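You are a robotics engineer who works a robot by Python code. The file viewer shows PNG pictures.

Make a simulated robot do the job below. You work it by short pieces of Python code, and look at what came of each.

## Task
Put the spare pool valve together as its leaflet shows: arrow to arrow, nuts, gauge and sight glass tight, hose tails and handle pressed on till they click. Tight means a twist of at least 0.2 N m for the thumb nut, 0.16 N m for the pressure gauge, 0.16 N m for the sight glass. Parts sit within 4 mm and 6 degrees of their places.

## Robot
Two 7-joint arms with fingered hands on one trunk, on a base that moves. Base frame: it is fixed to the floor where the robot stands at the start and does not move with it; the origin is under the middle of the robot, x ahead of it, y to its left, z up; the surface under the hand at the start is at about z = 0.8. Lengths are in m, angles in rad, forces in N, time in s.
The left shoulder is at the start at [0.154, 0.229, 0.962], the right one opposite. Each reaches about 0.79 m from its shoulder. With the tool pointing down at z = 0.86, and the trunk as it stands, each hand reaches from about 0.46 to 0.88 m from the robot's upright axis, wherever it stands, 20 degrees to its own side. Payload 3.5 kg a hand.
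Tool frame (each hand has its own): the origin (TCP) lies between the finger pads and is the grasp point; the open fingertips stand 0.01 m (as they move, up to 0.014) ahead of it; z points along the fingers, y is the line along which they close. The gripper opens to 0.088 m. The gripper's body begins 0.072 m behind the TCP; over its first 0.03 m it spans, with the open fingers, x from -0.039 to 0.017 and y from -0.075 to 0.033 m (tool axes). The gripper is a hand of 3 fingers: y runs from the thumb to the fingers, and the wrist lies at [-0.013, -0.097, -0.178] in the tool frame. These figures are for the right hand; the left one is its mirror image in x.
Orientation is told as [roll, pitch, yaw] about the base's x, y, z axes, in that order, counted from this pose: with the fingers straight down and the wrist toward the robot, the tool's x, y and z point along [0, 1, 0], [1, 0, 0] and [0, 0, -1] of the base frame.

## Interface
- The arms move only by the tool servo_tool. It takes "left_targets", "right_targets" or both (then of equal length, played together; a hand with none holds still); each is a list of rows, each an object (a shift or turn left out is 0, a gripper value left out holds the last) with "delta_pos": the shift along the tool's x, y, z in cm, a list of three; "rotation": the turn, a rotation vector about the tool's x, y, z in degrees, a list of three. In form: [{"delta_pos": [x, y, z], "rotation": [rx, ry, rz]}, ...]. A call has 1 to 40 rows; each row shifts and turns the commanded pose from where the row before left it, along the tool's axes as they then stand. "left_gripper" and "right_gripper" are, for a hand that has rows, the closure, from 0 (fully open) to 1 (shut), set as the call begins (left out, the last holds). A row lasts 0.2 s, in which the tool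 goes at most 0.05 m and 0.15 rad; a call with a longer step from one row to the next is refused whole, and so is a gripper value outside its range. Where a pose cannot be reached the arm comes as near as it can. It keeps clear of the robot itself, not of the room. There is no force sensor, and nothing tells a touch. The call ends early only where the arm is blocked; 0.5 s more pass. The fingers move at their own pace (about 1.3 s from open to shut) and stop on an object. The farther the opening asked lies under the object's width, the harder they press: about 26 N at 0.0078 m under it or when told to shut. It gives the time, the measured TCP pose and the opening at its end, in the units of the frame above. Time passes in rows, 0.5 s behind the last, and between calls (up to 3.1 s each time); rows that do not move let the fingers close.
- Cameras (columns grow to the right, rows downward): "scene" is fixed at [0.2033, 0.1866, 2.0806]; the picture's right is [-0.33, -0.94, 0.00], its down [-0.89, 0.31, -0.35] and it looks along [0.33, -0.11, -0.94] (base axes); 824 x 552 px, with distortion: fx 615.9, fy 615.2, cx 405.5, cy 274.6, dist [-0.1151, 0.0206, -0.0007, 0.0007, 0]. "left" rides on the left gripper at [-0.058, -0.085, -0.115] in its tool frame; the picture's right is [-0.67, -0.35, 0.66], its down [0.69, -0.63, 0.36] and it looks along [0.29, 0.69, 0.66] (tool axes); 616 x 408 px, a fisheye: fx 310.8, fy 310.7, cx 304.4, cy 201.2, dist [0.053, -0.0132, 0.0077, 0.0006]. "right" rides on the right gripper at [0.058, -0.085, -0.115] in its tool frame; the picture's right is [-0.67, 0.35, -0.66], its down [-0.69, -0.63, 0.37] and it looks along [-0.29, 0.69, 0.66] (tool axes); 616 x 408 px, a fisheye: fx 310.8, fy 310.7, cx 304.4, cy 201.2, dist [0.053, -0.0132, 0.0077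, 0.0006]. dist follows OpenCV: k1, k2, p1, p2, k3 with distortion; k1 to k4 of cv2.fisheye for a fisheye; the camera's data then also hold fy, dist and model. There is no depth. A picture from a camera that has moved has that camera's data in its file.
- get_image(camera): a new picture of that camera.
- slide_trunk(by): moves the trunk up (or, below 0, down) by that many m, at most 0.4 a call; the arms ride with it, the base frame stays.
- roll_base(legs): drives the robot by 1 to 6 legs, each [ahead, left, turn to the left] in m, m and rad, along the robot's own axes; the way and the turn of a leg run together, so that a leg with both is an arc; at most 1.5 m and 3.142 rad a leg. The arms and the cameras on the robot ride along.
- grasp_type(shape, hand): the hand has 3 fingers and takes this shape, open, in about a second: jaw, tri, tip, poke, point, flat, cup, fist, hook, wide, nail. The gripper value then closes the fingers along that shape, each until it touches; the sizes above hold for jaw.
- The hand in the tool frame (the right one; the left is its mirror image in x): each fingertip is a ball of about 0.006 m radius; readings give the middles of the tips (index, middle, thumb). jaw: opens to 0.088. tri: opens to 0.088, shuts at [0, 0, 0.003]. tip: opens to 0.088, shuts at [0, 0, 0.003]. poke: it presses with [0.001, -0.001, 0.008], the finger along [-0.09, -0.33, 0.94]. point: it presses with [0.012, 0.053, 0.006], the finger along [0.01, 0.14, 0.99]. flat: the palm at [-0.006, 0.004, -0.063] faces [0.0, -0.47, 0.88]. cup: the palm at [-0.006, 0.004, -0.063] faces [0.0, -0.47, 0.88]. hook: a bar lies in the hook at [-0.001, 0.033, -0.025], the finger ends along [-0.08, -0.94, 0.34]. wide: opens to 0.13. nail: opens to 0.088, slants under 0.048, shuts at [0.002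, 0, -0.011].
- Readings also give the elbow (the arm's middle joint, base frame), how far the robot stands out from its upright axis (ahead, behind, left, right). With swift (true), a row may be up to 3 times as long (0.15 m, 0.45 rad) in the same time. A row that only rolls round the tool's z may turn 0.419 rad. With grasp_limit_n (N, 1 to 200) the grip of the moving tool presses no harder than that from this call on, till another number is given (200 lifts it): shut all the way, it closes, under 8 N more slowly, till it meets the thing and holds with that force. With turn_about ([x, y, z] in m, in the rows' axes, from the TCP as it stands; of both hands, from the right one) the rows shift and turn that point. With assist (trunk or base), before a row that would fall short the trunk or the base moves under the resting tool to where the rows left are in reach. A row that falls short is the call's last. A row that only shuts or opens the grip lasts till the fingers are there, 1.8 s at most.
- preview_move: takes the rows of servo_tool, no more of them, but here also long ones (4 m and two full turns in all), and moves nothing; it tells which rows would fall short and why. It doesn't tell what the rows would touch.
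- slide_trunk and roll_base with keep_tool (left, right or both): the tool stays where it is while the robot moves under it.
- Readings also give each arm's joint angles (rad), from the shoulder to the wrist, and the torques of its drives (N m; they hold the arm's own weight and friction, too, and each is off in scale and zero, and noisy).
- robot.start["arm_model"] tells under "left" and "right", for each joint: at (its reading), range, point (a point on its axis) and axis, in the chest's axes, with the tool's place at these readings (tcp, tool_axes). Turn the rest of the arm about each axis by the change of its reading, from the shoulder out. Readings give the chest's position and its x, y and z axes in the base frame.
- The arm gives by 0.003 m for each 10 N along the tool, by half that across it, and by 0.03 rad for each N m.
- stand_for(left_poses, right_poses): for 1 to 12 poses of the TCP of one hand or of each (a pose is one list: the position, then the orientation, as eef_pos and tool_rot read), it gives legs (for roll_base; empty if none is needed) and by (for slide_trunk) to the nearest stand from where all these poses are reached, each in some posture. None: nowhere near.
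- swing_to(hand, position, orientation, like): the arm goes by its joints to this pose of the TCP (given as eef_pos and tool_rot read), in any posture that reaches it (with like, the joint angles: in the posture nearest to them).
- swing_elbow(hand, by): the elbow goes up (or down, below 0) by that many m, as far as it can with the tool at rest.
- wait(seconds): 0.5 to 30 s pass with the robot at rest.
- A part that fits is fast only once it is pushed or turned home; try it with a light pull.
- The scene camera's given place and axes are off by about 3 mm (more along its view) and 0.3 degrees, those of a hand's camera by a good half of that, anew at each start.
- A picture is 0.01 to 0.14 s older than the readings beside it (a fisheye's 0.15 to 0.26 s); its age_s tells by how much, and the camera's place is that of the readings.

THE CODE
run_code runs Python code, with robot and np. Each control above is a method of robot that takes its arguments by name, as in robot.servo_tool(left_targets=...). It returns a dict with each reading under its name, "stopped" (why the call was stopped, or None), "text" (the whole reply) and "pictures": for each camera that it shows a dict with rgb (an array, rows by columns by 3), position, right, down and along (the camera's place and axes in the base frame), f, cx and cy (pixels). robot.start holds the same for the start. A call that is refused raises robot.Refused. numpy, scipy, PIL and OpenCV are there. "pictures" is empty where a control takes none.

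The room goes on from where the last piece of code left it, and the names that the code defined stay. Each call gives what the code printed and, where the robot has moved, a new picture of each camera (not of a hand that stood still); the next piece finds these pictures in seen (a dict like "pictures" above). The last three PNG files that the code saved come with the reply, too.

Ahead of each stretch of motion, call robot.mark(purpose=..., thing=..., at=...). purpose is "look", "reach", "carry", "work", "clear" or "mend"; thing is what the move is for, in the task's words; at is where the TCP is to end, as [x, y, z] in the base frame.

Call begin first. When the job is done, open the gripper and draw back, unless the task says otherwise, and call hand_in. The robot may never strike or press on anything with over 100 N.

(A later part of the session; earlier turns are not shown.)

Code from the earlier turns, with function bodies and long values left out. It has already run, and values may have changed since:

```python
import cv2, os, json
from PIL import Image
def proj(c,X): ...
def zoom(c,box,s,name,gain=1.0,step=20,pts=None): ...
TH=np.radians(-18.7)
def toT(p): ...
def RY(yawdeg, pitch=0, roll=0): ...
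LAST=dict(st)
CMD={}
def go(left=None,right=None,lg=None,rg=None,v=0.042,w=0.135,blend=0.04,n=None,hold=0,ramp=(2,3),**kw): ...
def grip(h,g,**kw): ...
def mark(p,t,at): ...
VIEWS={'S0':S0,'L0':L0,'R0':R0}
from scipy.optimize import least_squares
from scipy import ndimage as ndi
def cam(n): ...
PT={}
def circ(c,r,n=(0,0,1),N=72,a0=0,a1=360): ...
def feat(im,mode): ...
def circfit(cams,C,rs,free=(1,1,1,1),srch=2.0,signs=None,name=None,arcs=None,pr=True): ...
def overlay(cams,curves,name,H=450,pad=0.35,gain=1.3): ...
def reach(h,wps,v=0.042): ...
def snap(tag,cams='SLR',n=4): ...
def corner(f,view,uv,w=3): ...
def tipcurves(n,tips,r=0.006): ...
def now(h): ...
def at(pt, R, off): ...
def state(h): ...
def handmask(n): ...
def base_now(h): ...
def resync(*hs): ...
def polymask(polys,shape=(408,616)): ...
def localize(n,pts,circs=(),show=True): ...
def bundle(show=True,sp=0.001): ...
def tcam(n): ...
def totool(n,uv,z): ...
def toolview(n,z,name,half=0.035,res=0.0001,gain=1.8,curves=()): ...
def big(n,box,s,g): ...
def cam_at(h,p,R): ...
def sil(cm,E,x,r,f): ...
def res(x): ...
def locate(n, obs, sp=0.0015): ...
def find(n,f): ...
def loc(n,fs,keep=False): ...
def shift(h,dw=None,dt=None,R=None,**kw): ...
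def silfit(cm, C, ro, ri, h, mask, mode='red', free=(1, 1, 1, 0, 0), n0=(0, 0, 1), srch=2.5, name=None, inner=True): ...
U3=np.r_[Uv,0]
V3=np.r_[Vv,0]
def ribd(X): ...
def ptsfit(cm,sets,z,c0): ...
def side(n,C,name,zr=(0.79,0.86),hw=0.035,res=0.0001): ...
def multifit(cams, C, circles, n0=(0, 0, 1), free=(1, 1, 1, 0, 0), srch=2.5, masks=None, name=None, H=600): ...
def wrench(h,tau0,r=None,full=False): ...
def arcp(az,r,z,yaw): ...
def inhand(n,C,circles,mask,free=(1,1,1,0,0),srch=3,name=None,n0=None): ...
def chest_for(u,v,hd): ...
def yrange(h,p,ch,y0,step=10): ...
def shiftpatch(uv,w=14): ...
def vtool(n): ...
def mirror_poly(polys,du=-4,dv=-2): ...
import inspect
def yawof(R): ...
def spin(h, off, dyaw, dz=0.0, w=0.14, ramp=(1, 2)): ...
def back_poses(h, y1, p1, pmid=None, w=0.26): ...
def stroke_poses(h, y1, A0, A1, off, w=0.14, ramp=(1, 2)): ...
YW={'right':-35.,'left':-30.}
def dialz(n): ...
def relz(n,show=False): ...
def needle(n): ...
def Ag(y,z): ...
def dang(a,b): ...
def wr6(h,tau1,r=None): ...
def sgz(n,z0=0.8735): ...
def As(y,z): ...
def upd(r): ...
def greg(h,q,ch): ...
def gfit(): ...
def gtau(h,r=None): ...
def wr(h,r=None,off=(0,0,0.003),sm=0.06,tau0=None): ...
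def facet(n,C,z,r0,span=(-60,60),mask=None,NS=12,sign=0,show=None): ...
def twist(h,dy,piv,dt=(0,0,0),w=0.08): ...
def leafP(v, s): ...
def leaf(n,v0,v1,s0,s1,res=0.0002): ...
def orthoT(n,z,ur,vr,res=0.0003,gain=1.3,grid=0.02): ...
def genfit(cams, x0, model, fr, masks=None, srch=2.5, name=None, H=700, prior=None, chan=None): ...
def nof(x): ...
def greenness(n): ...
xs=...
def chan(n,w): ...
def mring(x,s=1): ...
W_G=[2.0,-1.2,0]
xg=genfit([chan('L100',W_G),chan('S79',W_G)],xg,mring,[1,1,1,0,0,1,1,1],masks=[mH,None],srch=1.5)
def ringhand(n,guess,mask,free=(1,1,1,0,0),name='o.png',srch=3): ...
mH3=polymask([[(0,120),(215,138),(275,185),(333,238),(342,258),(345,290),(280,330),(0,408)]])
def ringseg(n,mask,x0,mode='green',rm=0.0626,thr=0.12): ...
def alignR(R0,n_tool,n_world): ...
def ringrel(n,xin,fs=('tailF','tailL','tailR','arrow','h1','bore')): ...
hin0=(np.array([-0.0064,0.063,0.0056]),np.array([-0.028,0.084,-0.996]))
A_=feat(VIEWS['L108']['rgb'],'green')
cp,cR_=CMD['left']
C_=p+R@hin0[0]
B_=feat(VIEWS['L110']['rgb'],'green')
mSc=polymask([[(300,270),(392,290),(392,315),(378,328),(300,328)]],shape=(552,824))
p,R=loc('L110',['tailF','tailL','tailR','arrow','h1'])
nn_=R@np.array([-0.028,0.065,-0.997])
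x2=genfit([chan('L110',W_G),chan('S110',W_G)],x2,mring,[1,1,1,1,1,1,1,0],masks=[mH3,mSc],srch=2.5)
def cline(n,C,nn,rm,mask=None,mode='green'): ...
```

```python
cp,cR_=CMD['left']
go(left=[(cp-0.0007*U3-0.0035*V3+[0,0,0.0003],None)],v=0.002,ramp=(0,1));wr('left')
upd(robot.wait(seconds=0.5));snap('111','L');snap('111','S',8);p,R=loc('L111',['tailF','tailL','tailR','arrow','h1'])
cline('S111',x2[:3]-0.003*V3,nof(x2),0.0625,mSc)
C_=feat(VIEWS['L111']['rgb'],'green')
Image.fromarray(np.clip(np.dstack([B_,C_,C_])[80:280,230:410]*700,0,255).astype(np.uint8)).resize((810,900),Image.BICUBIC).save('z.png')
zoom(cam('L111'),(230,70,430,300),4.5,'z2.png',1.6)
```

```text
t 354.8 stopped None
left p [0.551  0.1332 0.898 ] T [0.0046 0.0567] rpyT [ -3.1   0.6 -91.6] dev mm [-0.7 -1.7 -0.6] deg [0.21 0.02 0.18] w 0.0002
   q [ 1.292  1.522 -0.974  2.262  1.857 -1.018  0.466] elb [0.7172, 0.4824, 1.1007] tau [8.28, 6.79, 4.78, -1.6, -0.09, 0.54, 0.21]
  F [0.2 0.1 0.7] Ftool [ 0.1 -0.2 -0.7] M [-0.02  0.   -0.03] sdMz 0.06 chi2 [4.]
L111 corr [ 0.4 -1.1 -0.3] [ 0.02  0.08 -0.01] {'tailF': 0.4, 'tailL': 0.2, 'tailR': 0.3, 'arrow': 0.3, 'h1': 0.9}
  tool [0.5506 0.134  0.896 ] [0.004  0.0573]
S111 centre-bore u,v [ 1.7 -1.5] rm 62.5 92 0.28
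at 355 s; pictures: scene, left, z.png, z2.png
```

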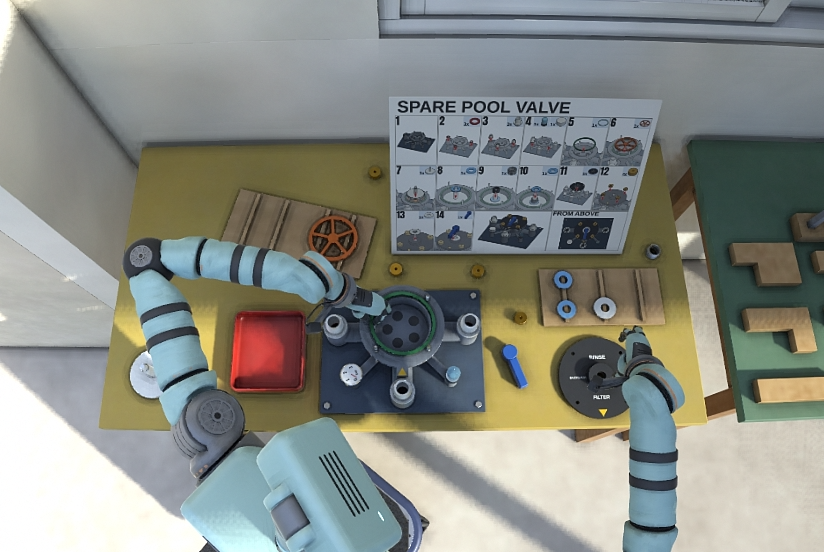

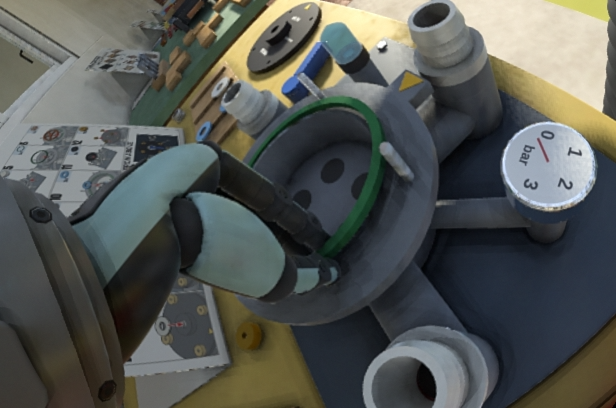

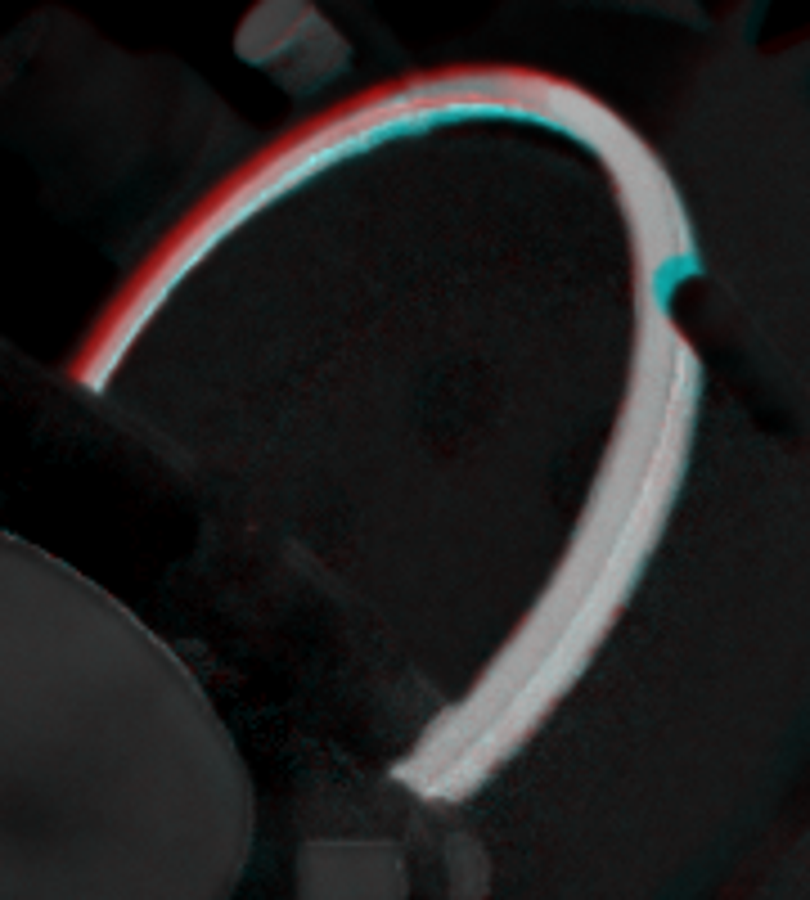

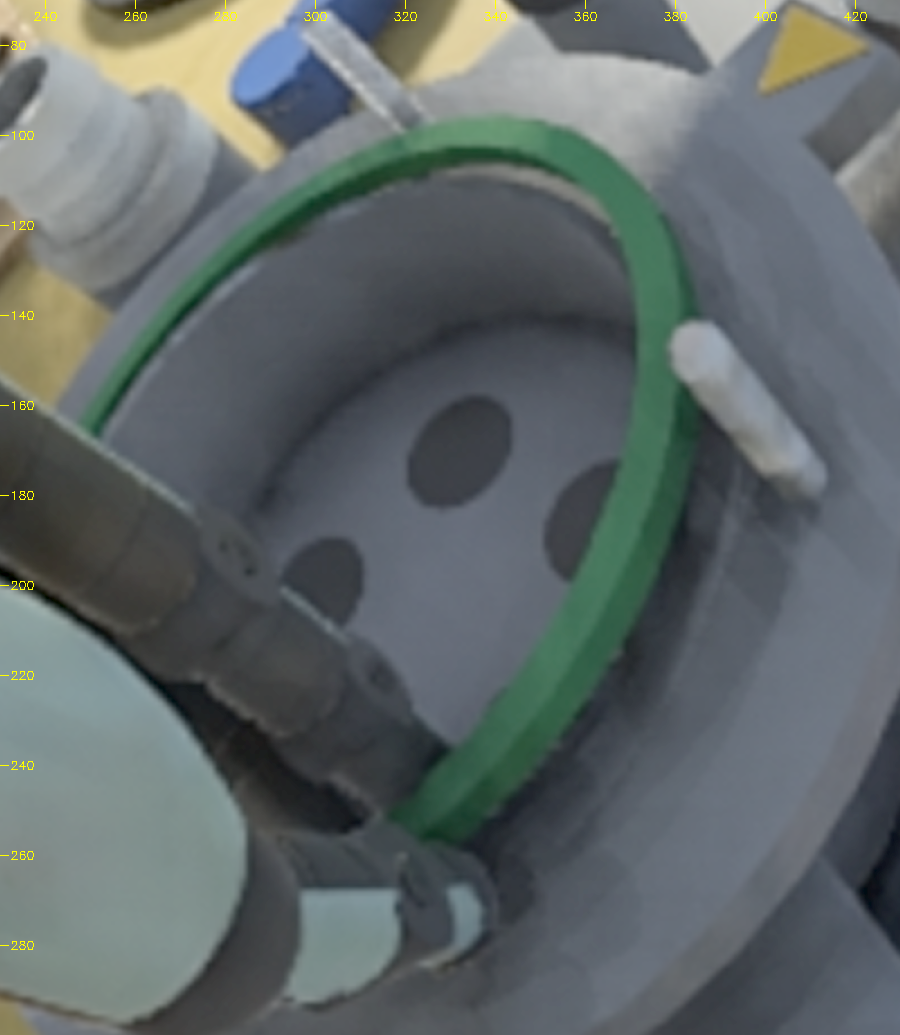

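```python
cp,cR_=CMD['left']
go(left=[(cp-0.0012*U3+0.0018*V3+[0,0,-0.0005],None)],v=0.002,ramp=(0,1));wr('left')
upd(robot.wait(seconds=0.5));snap('112','L');snap('112','S',8);p,R=loc('L112',['tailF','tailL','tailR','arrow','h1'])
cline('S112',x2[:3]-0.003*V3-[0,0,0.001],nof(x2),0.0625,mSc)
D_=feat(VIEWS['L112']['rgb'],'green')
Image.fromarray(np.clip(np.dstack([C_,D_,D_])[80:280,230:410]*700,0,255).astype(np.uint8)).resize((810,900),Image.BICUBIC).save('z.png')
zoom(cam('L112'),(230,70,430,300),4.5,'z2.png',1.6)
```

```text
t 356.1 stopped None
left p [0.5505 0.1361 0.8978] T [0.0032 0.0592] rpyT [ -2.9   0.7 -91.7] dev mm [-0.7 -0.9 -0.3] deg [ 0.2  -0.16  0.12] w 0.0001
   q [ 1.286  1.531 -0.972  2.267  1.857 -1.012  0.463] elb [0.7124, 0.4859, 1.0962] tau [7.68, 6.32, 4.25, -1.78, -0.14, 0.18, 0.2]
  F [ 0.7  0.5 -1.3] Ftool [ 0.6 -0.7  1.3] M [-0.   -0.01 -0.  ] sdMz 0.06 chi2 [0.4]
L112 corr [ 0.7 -1.8 -1.6] [0.08 0.08 0.05] {'tailF': 0.4, 'tailL': 0.1, 'tailR': 0.3, 'arrow': 0.3, 'h1': 0.7}
  tool [0.5501 0.1359 0.8948] [0.0028 0.0589]
S112 centre-bore u,v [ 1.3 -0.3] rm 62.5 92 0.22
at 357 s; pictures: scene, z.png, z2.png
```

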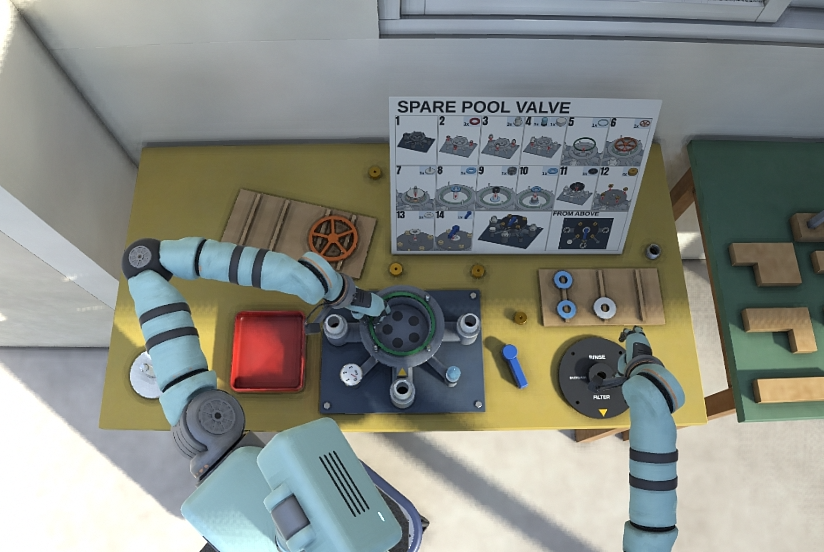

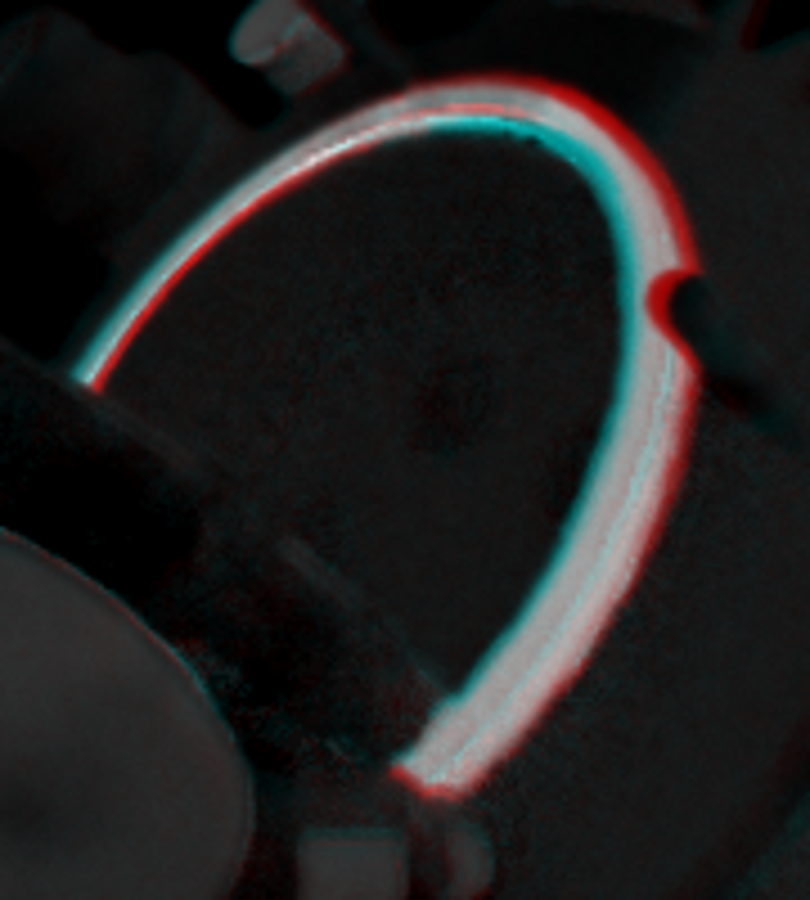

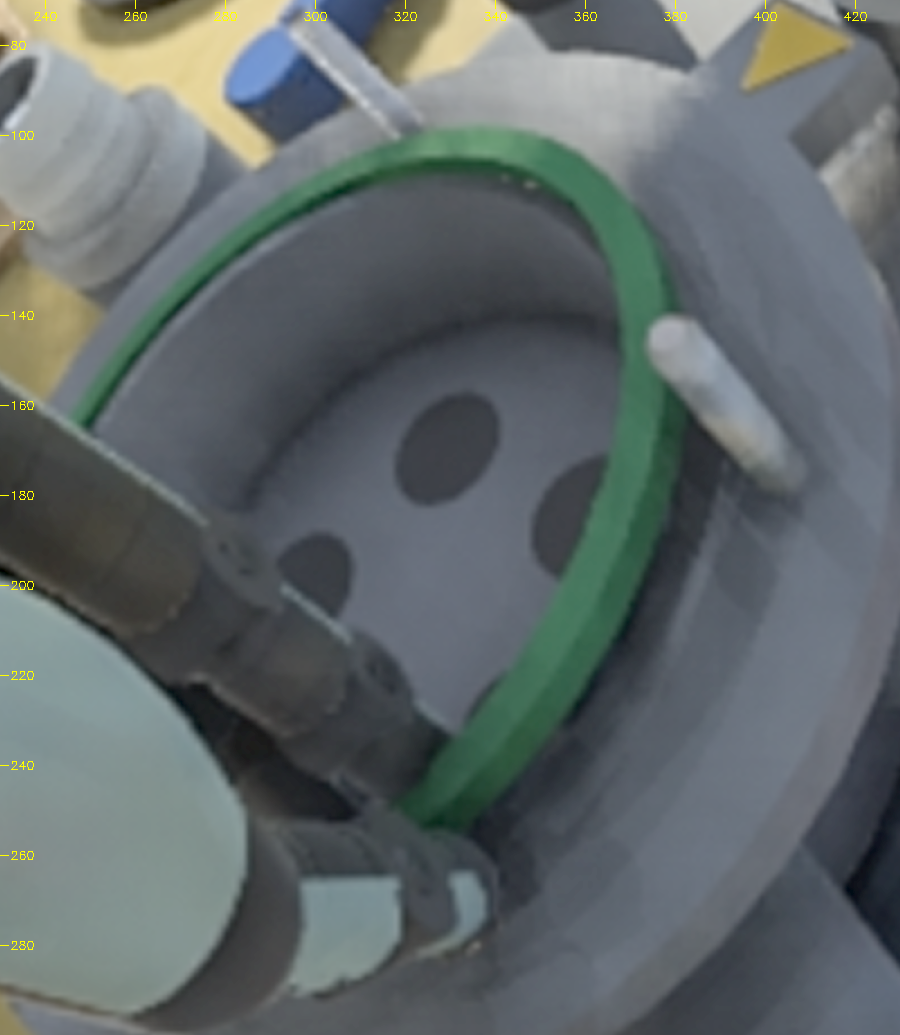

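```python
mark('clear','green ring',CMD['left'][0]+[0,0,0.03])
grip('left',0.76)
upd(robot.wait(seconds=0.5));snap('113','L');snap('113','S',8);p,R=loc('L113',['tailF','tailL','tailR','arrow','h1'])
cline('S113',np.r_[PT['bore'][:2],0.8877],np.array([0,0,1.]),0.0625,mSc)
zoom(cam('L113'),(230,70,430,300),4.5,'z2.png',1.6,pts=proj(cam('L113'),np.vstack([circ(np.r_[PT['bore'][:2],0.8877],r_,N=60) for r_ in(0.0595,0.0653)])))
```

```text
t 358.0 stopped None
left p [0.5516 0.1363 0.8971] T [0.0042 0.0598] rpyT [ -3.    0.6 -91.7] dev mm [ 0.4 -0.7 -1. ] deg [ 0.19 -0.04  0.12] w 0.0221
   q [ 1.286  1.531 -0.972  2.269  1.855 -1.011  0.463] elb [0.7162, 0.4825, 1.0938] tau [8.77, 5.88, 4.75, -1.5, -0.01, 0.46, 0.25]
tips [[-0.0056, 0.0178, 0.0044], [0.0089, 0.017, 0.0031], [0.0001, -0.018, 0.0024]]
L113 corr [ 0.7 -1.9 -1.7] [0.07 0.04 0.05] {'tailF': 0.3, 'tailL': 0.2, 'tailR': 0.7, 'arrow': 0.3, 'h1': 0.9}
  tool [0.5504 0.1362 0.8949] [0.0031 0.0593]
S113 centre-bore u,v [0.7 0.3] rm 62.6 93 0.1
at 359 s; pictures: scene, left, z2.png
```

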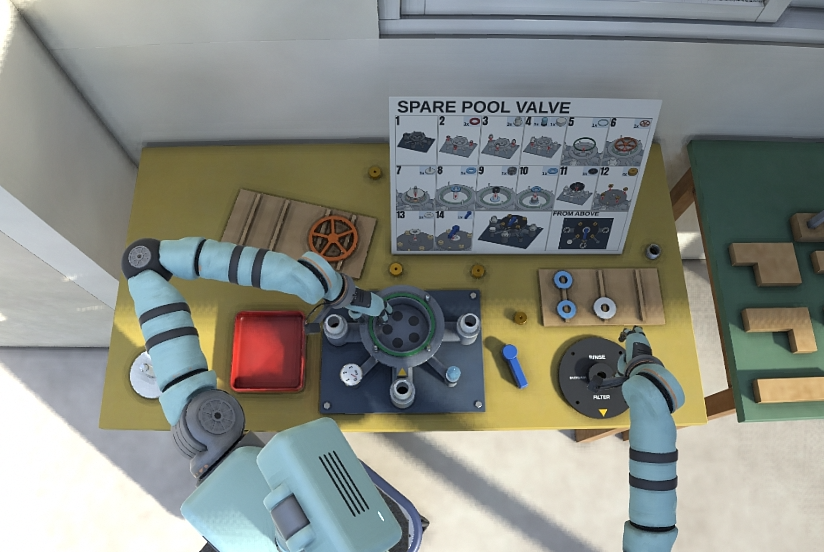

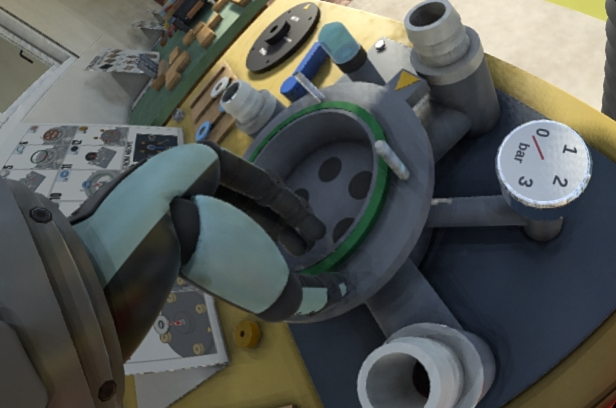

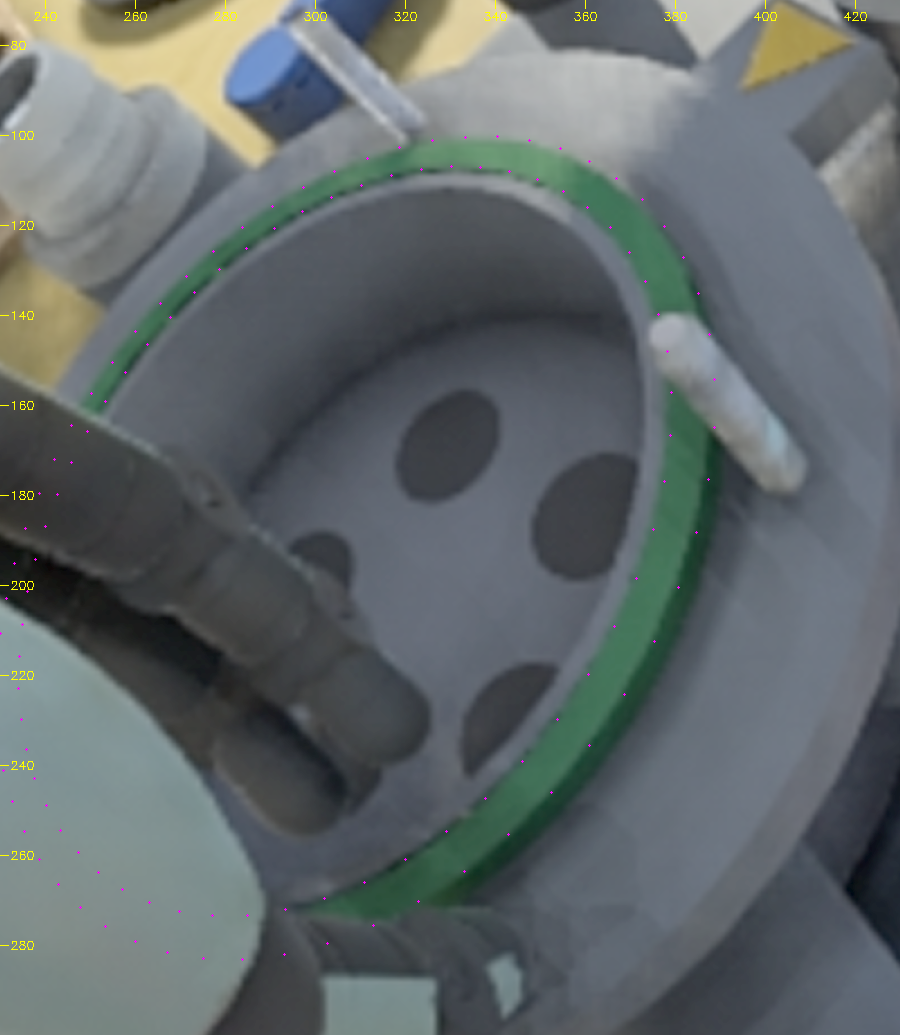

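```python
def spiderfit(n,x0,mask=None,name='o.png',fr=(1,1,0,0,0,1),w=0.003,hub=0.013):
    # x = centre of the TOP face(3), tilt(2), spoke phase (rad, base frame); matches the bright top face
    cm=cam(n);im=cm['rgb'].astype('f');F=im[...,0]-im[...,2];x0=np.array(x0,float);fr=np.array(fr,bool)
    g=np.arange(-0.06,0.0601,0.0006);X,Y=np.meshgrid(g,g);rr=np.hypot(X,Y);th=np.arctan2(Y,X);dth=(th+np.pi/5)%(2*np.pi/5)-np.pi/5
    sd=np.maximum(np.maximum(np.minimum(0.0541-rr,rr-0.0471),hub-rr),np.minimum(w-np.abs(rr*np.sin(dth)),0.05-rr));M=1/(1+np.exp(-sd/0.0004));k=rr<0.059
    def pts(x):
        nn=nof(x);e1=np.array([np.cos(x[5]*20),np.sin(x[5]*20),0]);e1-=nn*(e1@nn);e1/=np.linalg.norm(e1);e2=np.cross(nn,e1);return x[:3]+X[k][:,None]*e1+Y[k][:,None]*e2
    uv=proj(cm,pts(x0));H_,W_=F.shape;ok=(uv[:,0]>4)&(uv[:,0]<W_-5)&(uv[:,1]>4)&(uv[:,1]<H_-5)
    if mask is not None:ei=np.clip(np.round(uv).astype(int),0,[W_-1,H_-1]);ok&=mask[ei[:,1],ei[:,0]]>0
    def samp(x):uv=proj(cm,pts(x)[ok]);return ndi.map_coordinates(F,[uv[:,1],uv[:,0]],order=1)
    f=samp(x0);hi=np.percentile(f,80);lo=0.6*hi
    def res(y):x=x0.copy();x[fr]=y;return np.clip((samp(x)-lo)/(0.92*hi-lo),0,1)-M[k][ok]
    s=least_squares(res,x0[fr],x_scale=1e-3,diff_step=None,jac='3-point');
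    from scipy.optimize import minimize
    s=minimize(lambda y:(res(s.x+y*1e-3)**2).mean(),np.zeros(fr.sum()),method='Powell',options=dict(xtol=1e-2,ftol=1e-5)) if 0 else s
    x=x0.copy();x[fr]=s.x;ph=np.degrees(x[5]*20-TH)
    print(n,'top centre',x[:3],toT(x[:3])[:2],'n',nof(x).round(3),'phase T %.1f (mod72 %.1f)'%(ph,ph%72),'rms %.3f'%np.sqrt((s.fun**2).mean()))
    if name:overlay([cm],[pts(x)[np.abs(sd[k])<0.00015]],name,800,0.1,1.5)
    return x
xsp=spiderfit('L100',np.r_[xs[:2],0.8227,0,0,(np.radians(4)+TH)/20])
xsp2=spiderfit('S113',np.r_[xs[:2],0.8227,0,0,(np.radians(4)+TH)/20],name='o2.png')
```

```text
L100 top centre [0.7802 0.1542 0.8227] [0.2149 0.1501] n [0. 0. 1.] phase T 3.5 (mod72 3.5) rms 0.096
S113 top centre [0.78   0.1533 0.8227] [0.215  0.1492] n [0. 0. 1.] phase T 3.4 (mod72 3.4) rms 0.173
at 359 s; pictures: o.png, o2.png
```

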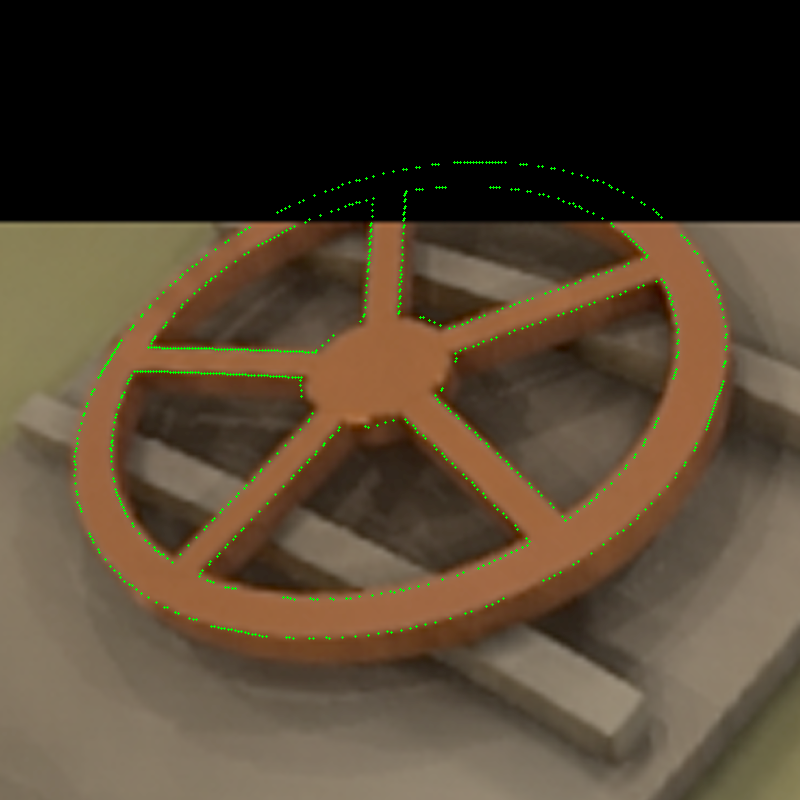

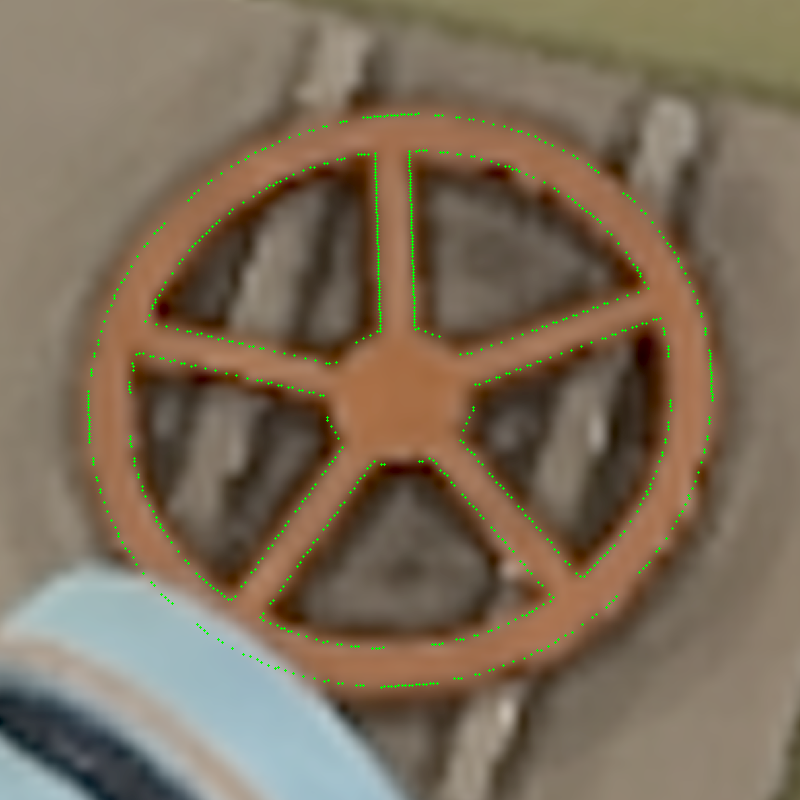

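```python
resync('left');cp,cR_=CMD['left'];ysp=-86.5
oSp=np.array([-0.023,-0.002,0.001-0.0033])   # top-face centre in the tool frame when gripped
ph=at(np.r_[xsp[:2]*0.5+xsp2[:2]*0.5,0.8227],RY(ysp),oSp)+[0,0,0.024]
wL=[(cp+[0,0,0.06],None),(ph+[0,0,0.09]-0.02*U3,RY(ysp)),(ph,RY(ysp))]
reach('left',wL)
mark('reach','spider gasket',ph-[0,0,0.024])
go(left=wL,lg=0.835,ramp=(3,5));YW['left']=ysp
upd(robot.wait(seconds=0.5));snap('114','SL');p,R=vtool('L114')
mH4=polymask([[(0,120),(215,135),(275,170),(332,225),(332,252),(345,268),(349,290),(345,300),(280,330),(0,408)]])
x3=spiderfit('L114',xsp,mH4,fr=(1,1,0,0,0,1));print(R.T@(x3[:3]-p),p,LAST['left_fingertips'])
```

```text
every row is in reach
t 361.6 stopped None
left p [0.8023 0.145  0.8453] T [0.2388 0.1484] rpyT [ -0.3  -0.1 -86.5] dev mm [ 0.5 -0.8  0.9] deg [-0.04  0.31  0.  ] w 0.0134
   q [ 1.056  1.489 -0.901  1.442  2.351 -1.084 -0.501] elb [0.7142, 0.4959, 1.0654] tau [9.94, 9.85, 5.12, -1.56, 0.1, 0.49, 0.3]
L114 top centre [0.7812 0.1532 0.8227] [0.2162 0.1494] n [0. 0. 1.] phase T 3.4 (mod72 3.4) rms 0.121
[-0.0235 -0.0029  0.0187] [0.8032 0.1442 0.8414] [[-0.0047, 0.0129, 0.0045], [0.0094, 0.0136, 0.0034], [0.0, -0.0137, 0.0028]]
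at 362 s; pictures: scene, left, o.png
```

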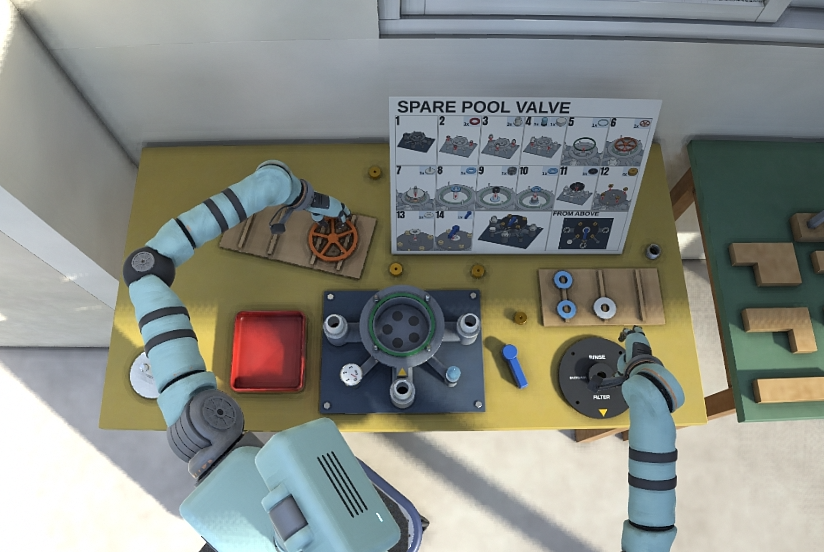

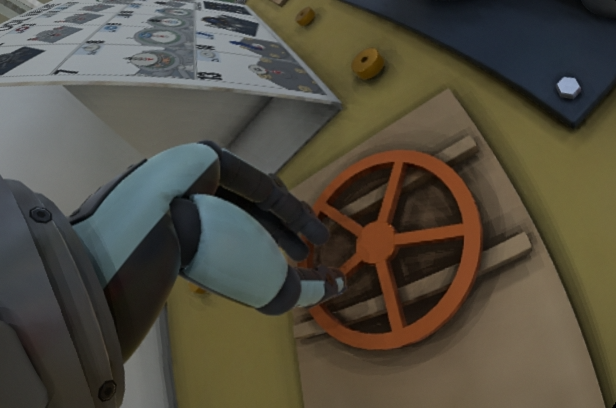

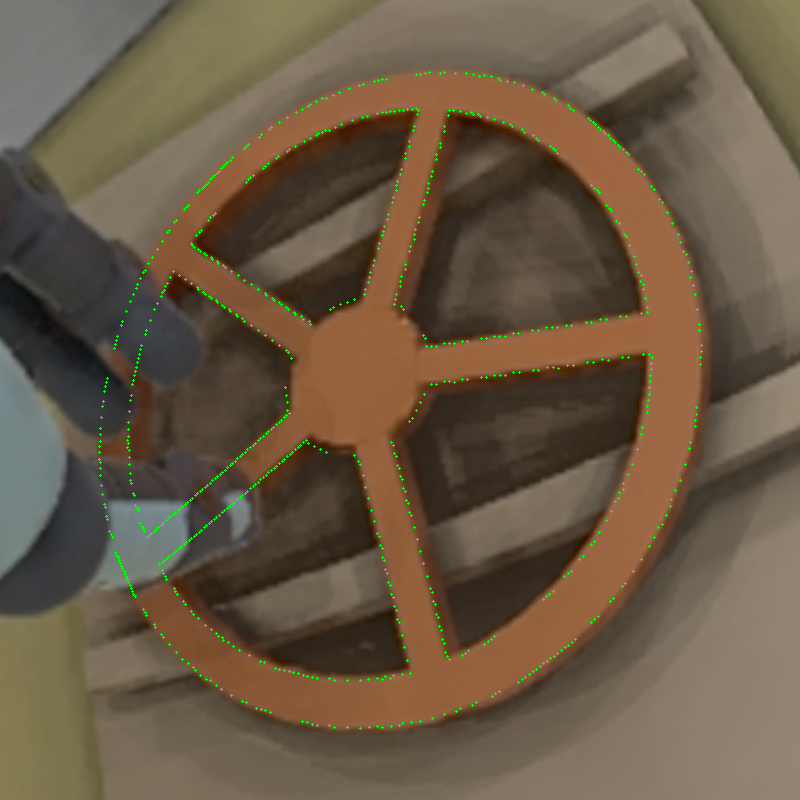

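```python
x3=spiderfit('L114',x3,mH4,fr=(1,1,1,0,0,1),hub=0.012,name=None);t3=R.T@(x3[:3]-p);print(t3)
dt=[0,(t3[1]-0.0029)/2+0.0016,(t3[2]+0.0192)/2+0.0028]
print(dt);shift('left',dt=dt,v=0.009,ramp=(1,3))
upd(robot.wait(seconds=0.5));snap('115','L');p,R=vtool('L115');wr('left')
x3=spiderfit('L115',x3,mH4,fr=(1,1,1,0,0,1),hub=0.012);print(R.T@(x3[:3]-p),p,LAST['left_fingertips'])
```

```text
L114 top centre [0.7812 0.1531 0.8226] [0.2162 0.1493] n [0. 0. 1.] phase T 3.4 (mod72 3.4) rms 0.104
[-0.0235 -0.0028  0.0189]
[0, np.float64(-0.0012702271022577425), np.float64(0.021832363133544395)]
t 363.4 stopped None
left p [0.803  0.1479 0.8221] T [0.2386 0.1514] rpyT [ -0.2  -0.2 -86.8] dev mm [ 0.5  1.9 -0.7] deg [ 0.02 -0.06 -0.21] w 0.0132
   q [ 1.012  1.466 -0.899  1.433  2.33  -1.042 -0.539] elb [0.7154, 0.4975, 1.0561] tau [10.08, 10.05, 5.15, -1.73, 0.1, 0.39, 0.21]
  F [0.  0.3 0.4] Ftool [-0.1 -0.3 -0.4] M [-0. -0. -0.] sdMz 0.06 chi2 [0.3]
L115 top centre [0.7817 0.1539 0.8228] [0.2165 0.1503] n [0. 0. 1.] phase T 3.6 (mod72 3.6) rms 0.139
[-0.0227 -0.001  -0.0034] [0.8033 0.147  0.8193] [[-0.0047, 0.0129, 0.0045], [0.0094, 0.0136, 0.0034], [0.0, -0.0137, 0.0028]]
at 364 s; pictures: scene, left, o.png
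```

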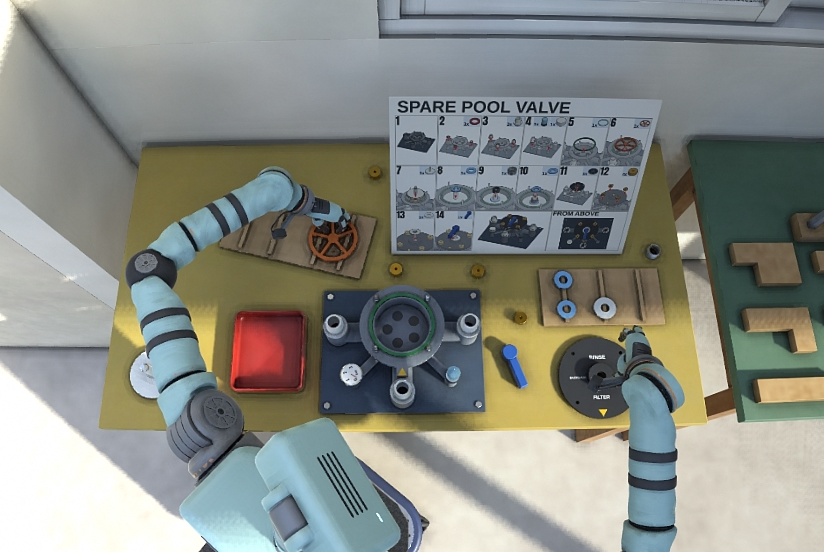

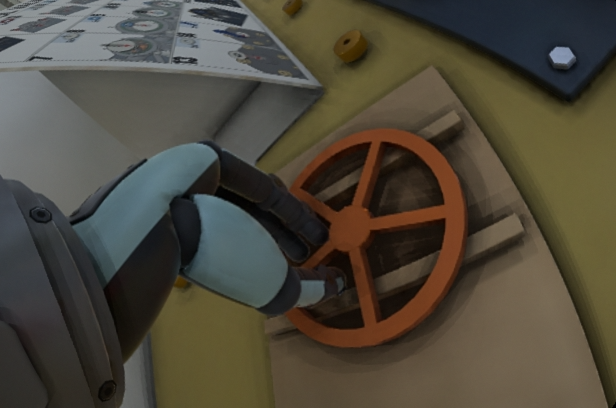

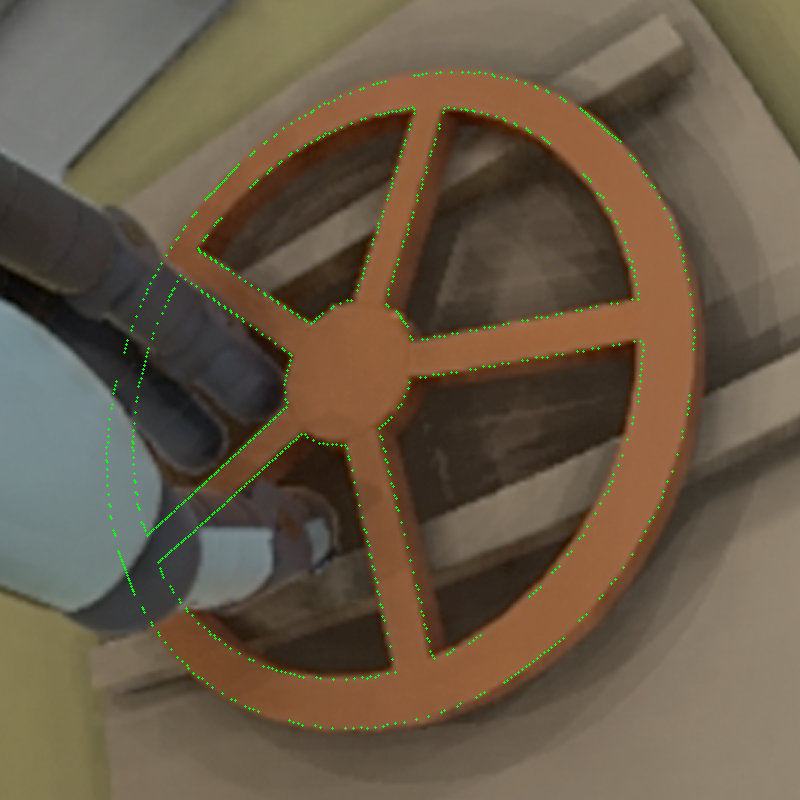

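```python
grip('left',1,grasp_limit_n=6)
snap('116','L');p,R=vtool('L116');x3=spiderfit('L116',x3,mH3,fr=(1,1,1,1,1,1),hub=0.012,name=None);print(R.T@(x3[:3]-p),R.T@nof(x3))
mark('carry','spider gasket',np.r_[PT['bore'][:2],0.86])
cp,cR_=CMD['left'];go(left=[(cp+[0,0,0.03],None)],v=0.012,ramp=(2,2))
upd(robot.wait(seconds=0.5));snap('117','L');p2,R2=vtool('L117');x3[:3]+=p2-p
x3=spiderfit('L117',x3,mH3,fr=(1,1,1,1,1,1),hub=0.012);print(R2.T@(x3[:3]-p2),R2.T@nof(x3))
```

```text
t 365.7 stopped None
left p [0.8008 0.1474 0.8225] T [0.2366 0.1502] rpyT [ -0.2  -0.1 -86.6] dev mm [-1.7  1.4 -0.3] deg [ 0.09 -0.02 -0.04] w 0.0001
   q [ 1.012  1.468 -0.901  1.438  2.328 -1.038 -0.536] elb [0.7171, 0.4974, 1.0571] tau [9.71, 10.3, 5.49, -1.6, 0.19, 0.32, 0.24]
tips [[-0.0042, 0.006, 0.0039], [0.0094, 0.0064, 0.0029], [-0.0003, -0.0084, 0.0021]]
L116 top centre [0.7809 0.1544 0.8217] [0.2155 0.1504] n [0.005 0.006 1.   ] phase T 3.7 (mod72 3.7) rms 0.125
[-0.0223 -0.0018 -0.0031] [ 0.0013 -0.0016 -1.    ]
t 367.1 stopped None
left p [0.804  0.1464 0.8526] T [0.24   0.1503] rpyT [ -0.1  -0.1 -86.6] dev mm [ 1.5  0.4 -0.2] deg [ 0.06 -0.13 -0.04] w 0.0001
   q [ 1.056  1.501 -0.883  1.45   2.356 -1.105 -0.485] elb [0.7126, 0.4987, 1.0696] tau [10.17, 10.18, 5.6, -1.54, 0.27, 0.41, 0.27]
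L117 top centre [0.782  0.1555 0.8502] [0.2162 0.1518] n [-0.081  0.023  0.996] phase T 3.0 (mod72 3.0) rms 0.173
[-0.0226 -0.0023 -0.0007] [-0.0869  0.0044 -0.9962]
at 368 s; pictures: scene, left, o.png
```

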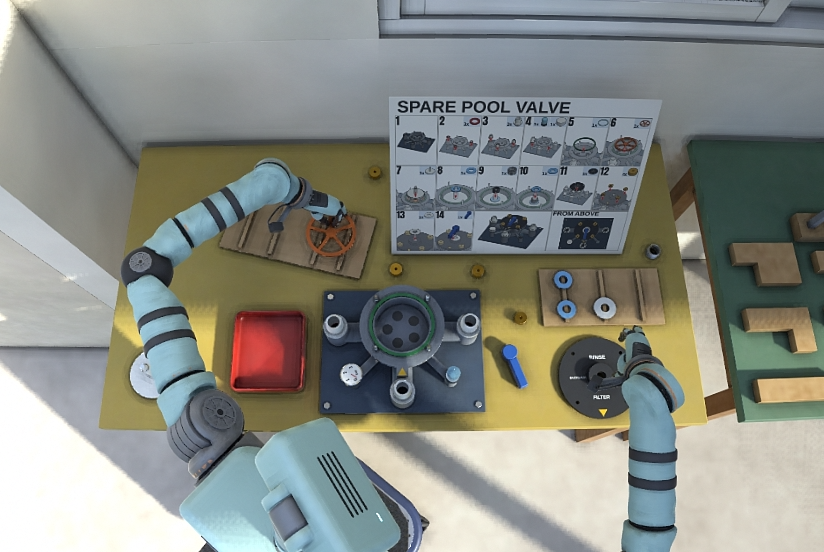

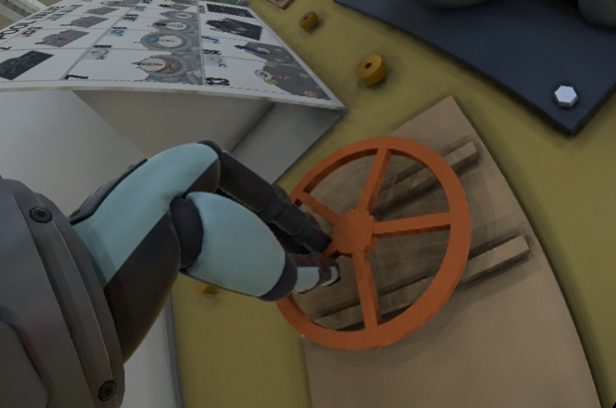

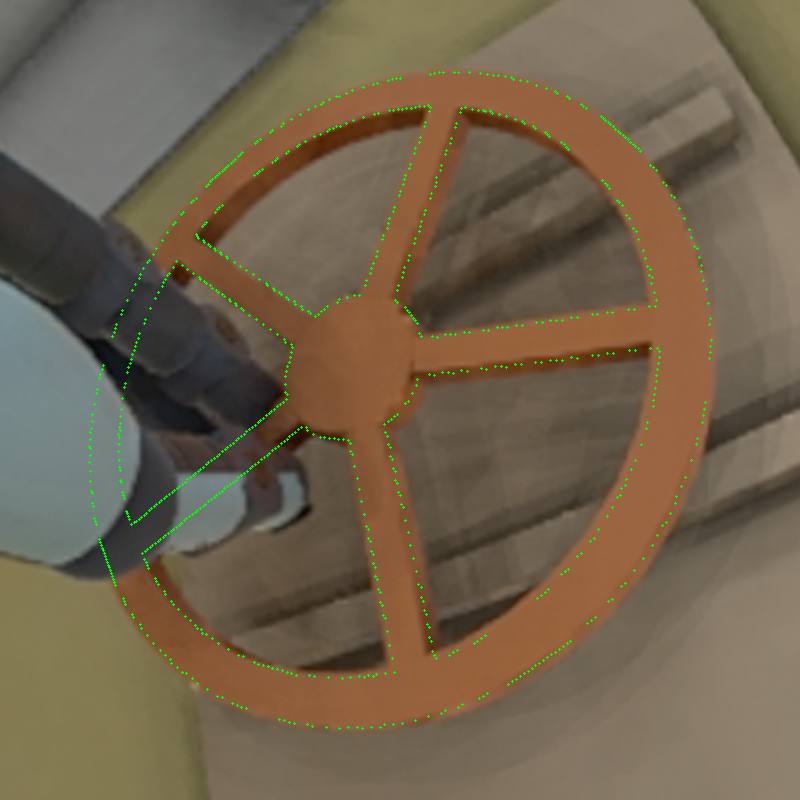

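```python
W_O=[-1.5,0.5,1.0]
def mspi(x):return mring(x,1)
def spiderhand(n,hin,phase_tool,name='o.png'):
    p,R=vtool(n);nn_=R@hin[1];x=genfit([chan(n,W_O)],np.r_[p+R@hin[0],nn_[:2]/nn_[2]*0.05,0.0541,0.0471,0.0066],mspi,[1,1,1,1,1,0,0,0],masks=[mH3],srch=3)
    nn_=nof(x);y=spiderfit(n,np.r_[x[:3]+0.0033*nn_,x[3:5],(np.radians(phase_tool+yawof(R))+TH)/20],mH3,fr=(0,0,0,0,0,1),hub=0.012,name=None)
    overlay([cam(n)],[circ(x[:3]+dz*nn_,r,nn_,72) for dz,r,*_ in mring(x)[2]],name,800,0.15,1.5)
    d=toT(x[:3])-toT(PT['bore']);print('spider-bore u,v mm',(d[:2]*1e3).round(1),'z',x[2].round(4),'tilt u,v',np.degrees(np.arcsin([nn_@U3,nn_@V3])).round(1),'in tool',R.T@(x[:3]-p),(R.T@nn_).round(3))
    return x,(R.T@(x[:3]-p),R.T@nn_),np.degrees(y[5]*20-TH)-yawof(R)
x4,hs,pht=spiderhand('L117',(np.array([-0.0223,-0.002,0.0023]),np.array([-0.087,0.004,-0.996])),89.7);print(pht)
yv=-18-pht;resync('left');cp,cR_=CMD['left']
pv=at(np.r_[PT['bore'][:2],0.903],RY(yv),hs[0])
wL=[(cp+[0,0,0.09]-0.02*U3,RY(-90)),(pv+[0,0,0.055],RY(yv)),(pv,RY(yv))]
reach('left',wL)
go(left=wL,v=0.03,w=0.11,ramp=(2,5));YW['left']=yv
upd(robot.wait(seconds=0.5));snap('118','L');snap('118','S',8);loc('L118',['tailF','tailL','tailR','arrow']);x4,hs,pht=spiderhand('L118',hs,pht)
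```

```text
fit [0.7823 0.1554 0.8488] T [0.2165 0.1518] [-0.089 -0.005  0.996] [54.1 47.1  6.6] med 0.38 130
L117 top centre [0.782  0.1554 0.8521] [0.2163 0.1517] n [-0.089 -0.005  0.996] phase T 2.6 (mod72 2.6) rms 0.228
spider-bore u,v mm [221.6 154.5] z 0.8488 tilt u,v [-4.8 -1.9] in tool [-0.0223 -0.0023  0.0007] [-0.088  0.033 -0.996]
89.20362190142575
every row is in reach
t 372.0 stopped None
left p [0.5362 0.0651 0.9049] T [ 0.0124 -0.0126] rpyT [   0.1    0.2 -106.9] dev mm [-3.4 -0.   1.2] deg [ 0.15 -0.18  0.25] w 0.0001
   q [ 1.393  1.243 -1.     1.997  1.983 -1.152  0.175] elb [0.7149, 0.4049, 1.0743] tau [11.51, 5.15, 5.55, -1.19, 0.14, 0.47, 0.26]
Traceback (most recent call last):
  File "code27", line 30, in loc
    for it in range(2 if False else 1):o={f:find(n,f) for f in fs};r=locate(n,o)
                                            ~~~~^^^^^
  File "code27", line 27, in find
    if k[0]=='circ':return proj(cm,circfit([cm],PT[f],k[1],free=(1,1,0,0),srch=max(2,min(5,0.002/px)),signs=k[2],pr=False)[:3])
                                   ~~~~~~~^^^^^^^^^^^^^^^^^^^^^^^^^^^^^^^^^^^^^^^^^^^^^^^^^^^^^^^^^^^^^^^^^^^^^^^^^^^^^^^^
  File "code11", line 68, in circfit
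    s=least_squares(res,x[fr],x_scale=1e-3,loss='cauchy',f_scale=0.3);x[fr]=s.x
  File "code11", line 67, in res
    return np.concatenate(o)
           ~~~~~~~~~~~~~~^^^
ValueError: need at least one array to concatenate
at 373 s; pictures: scene, left, o.png
```

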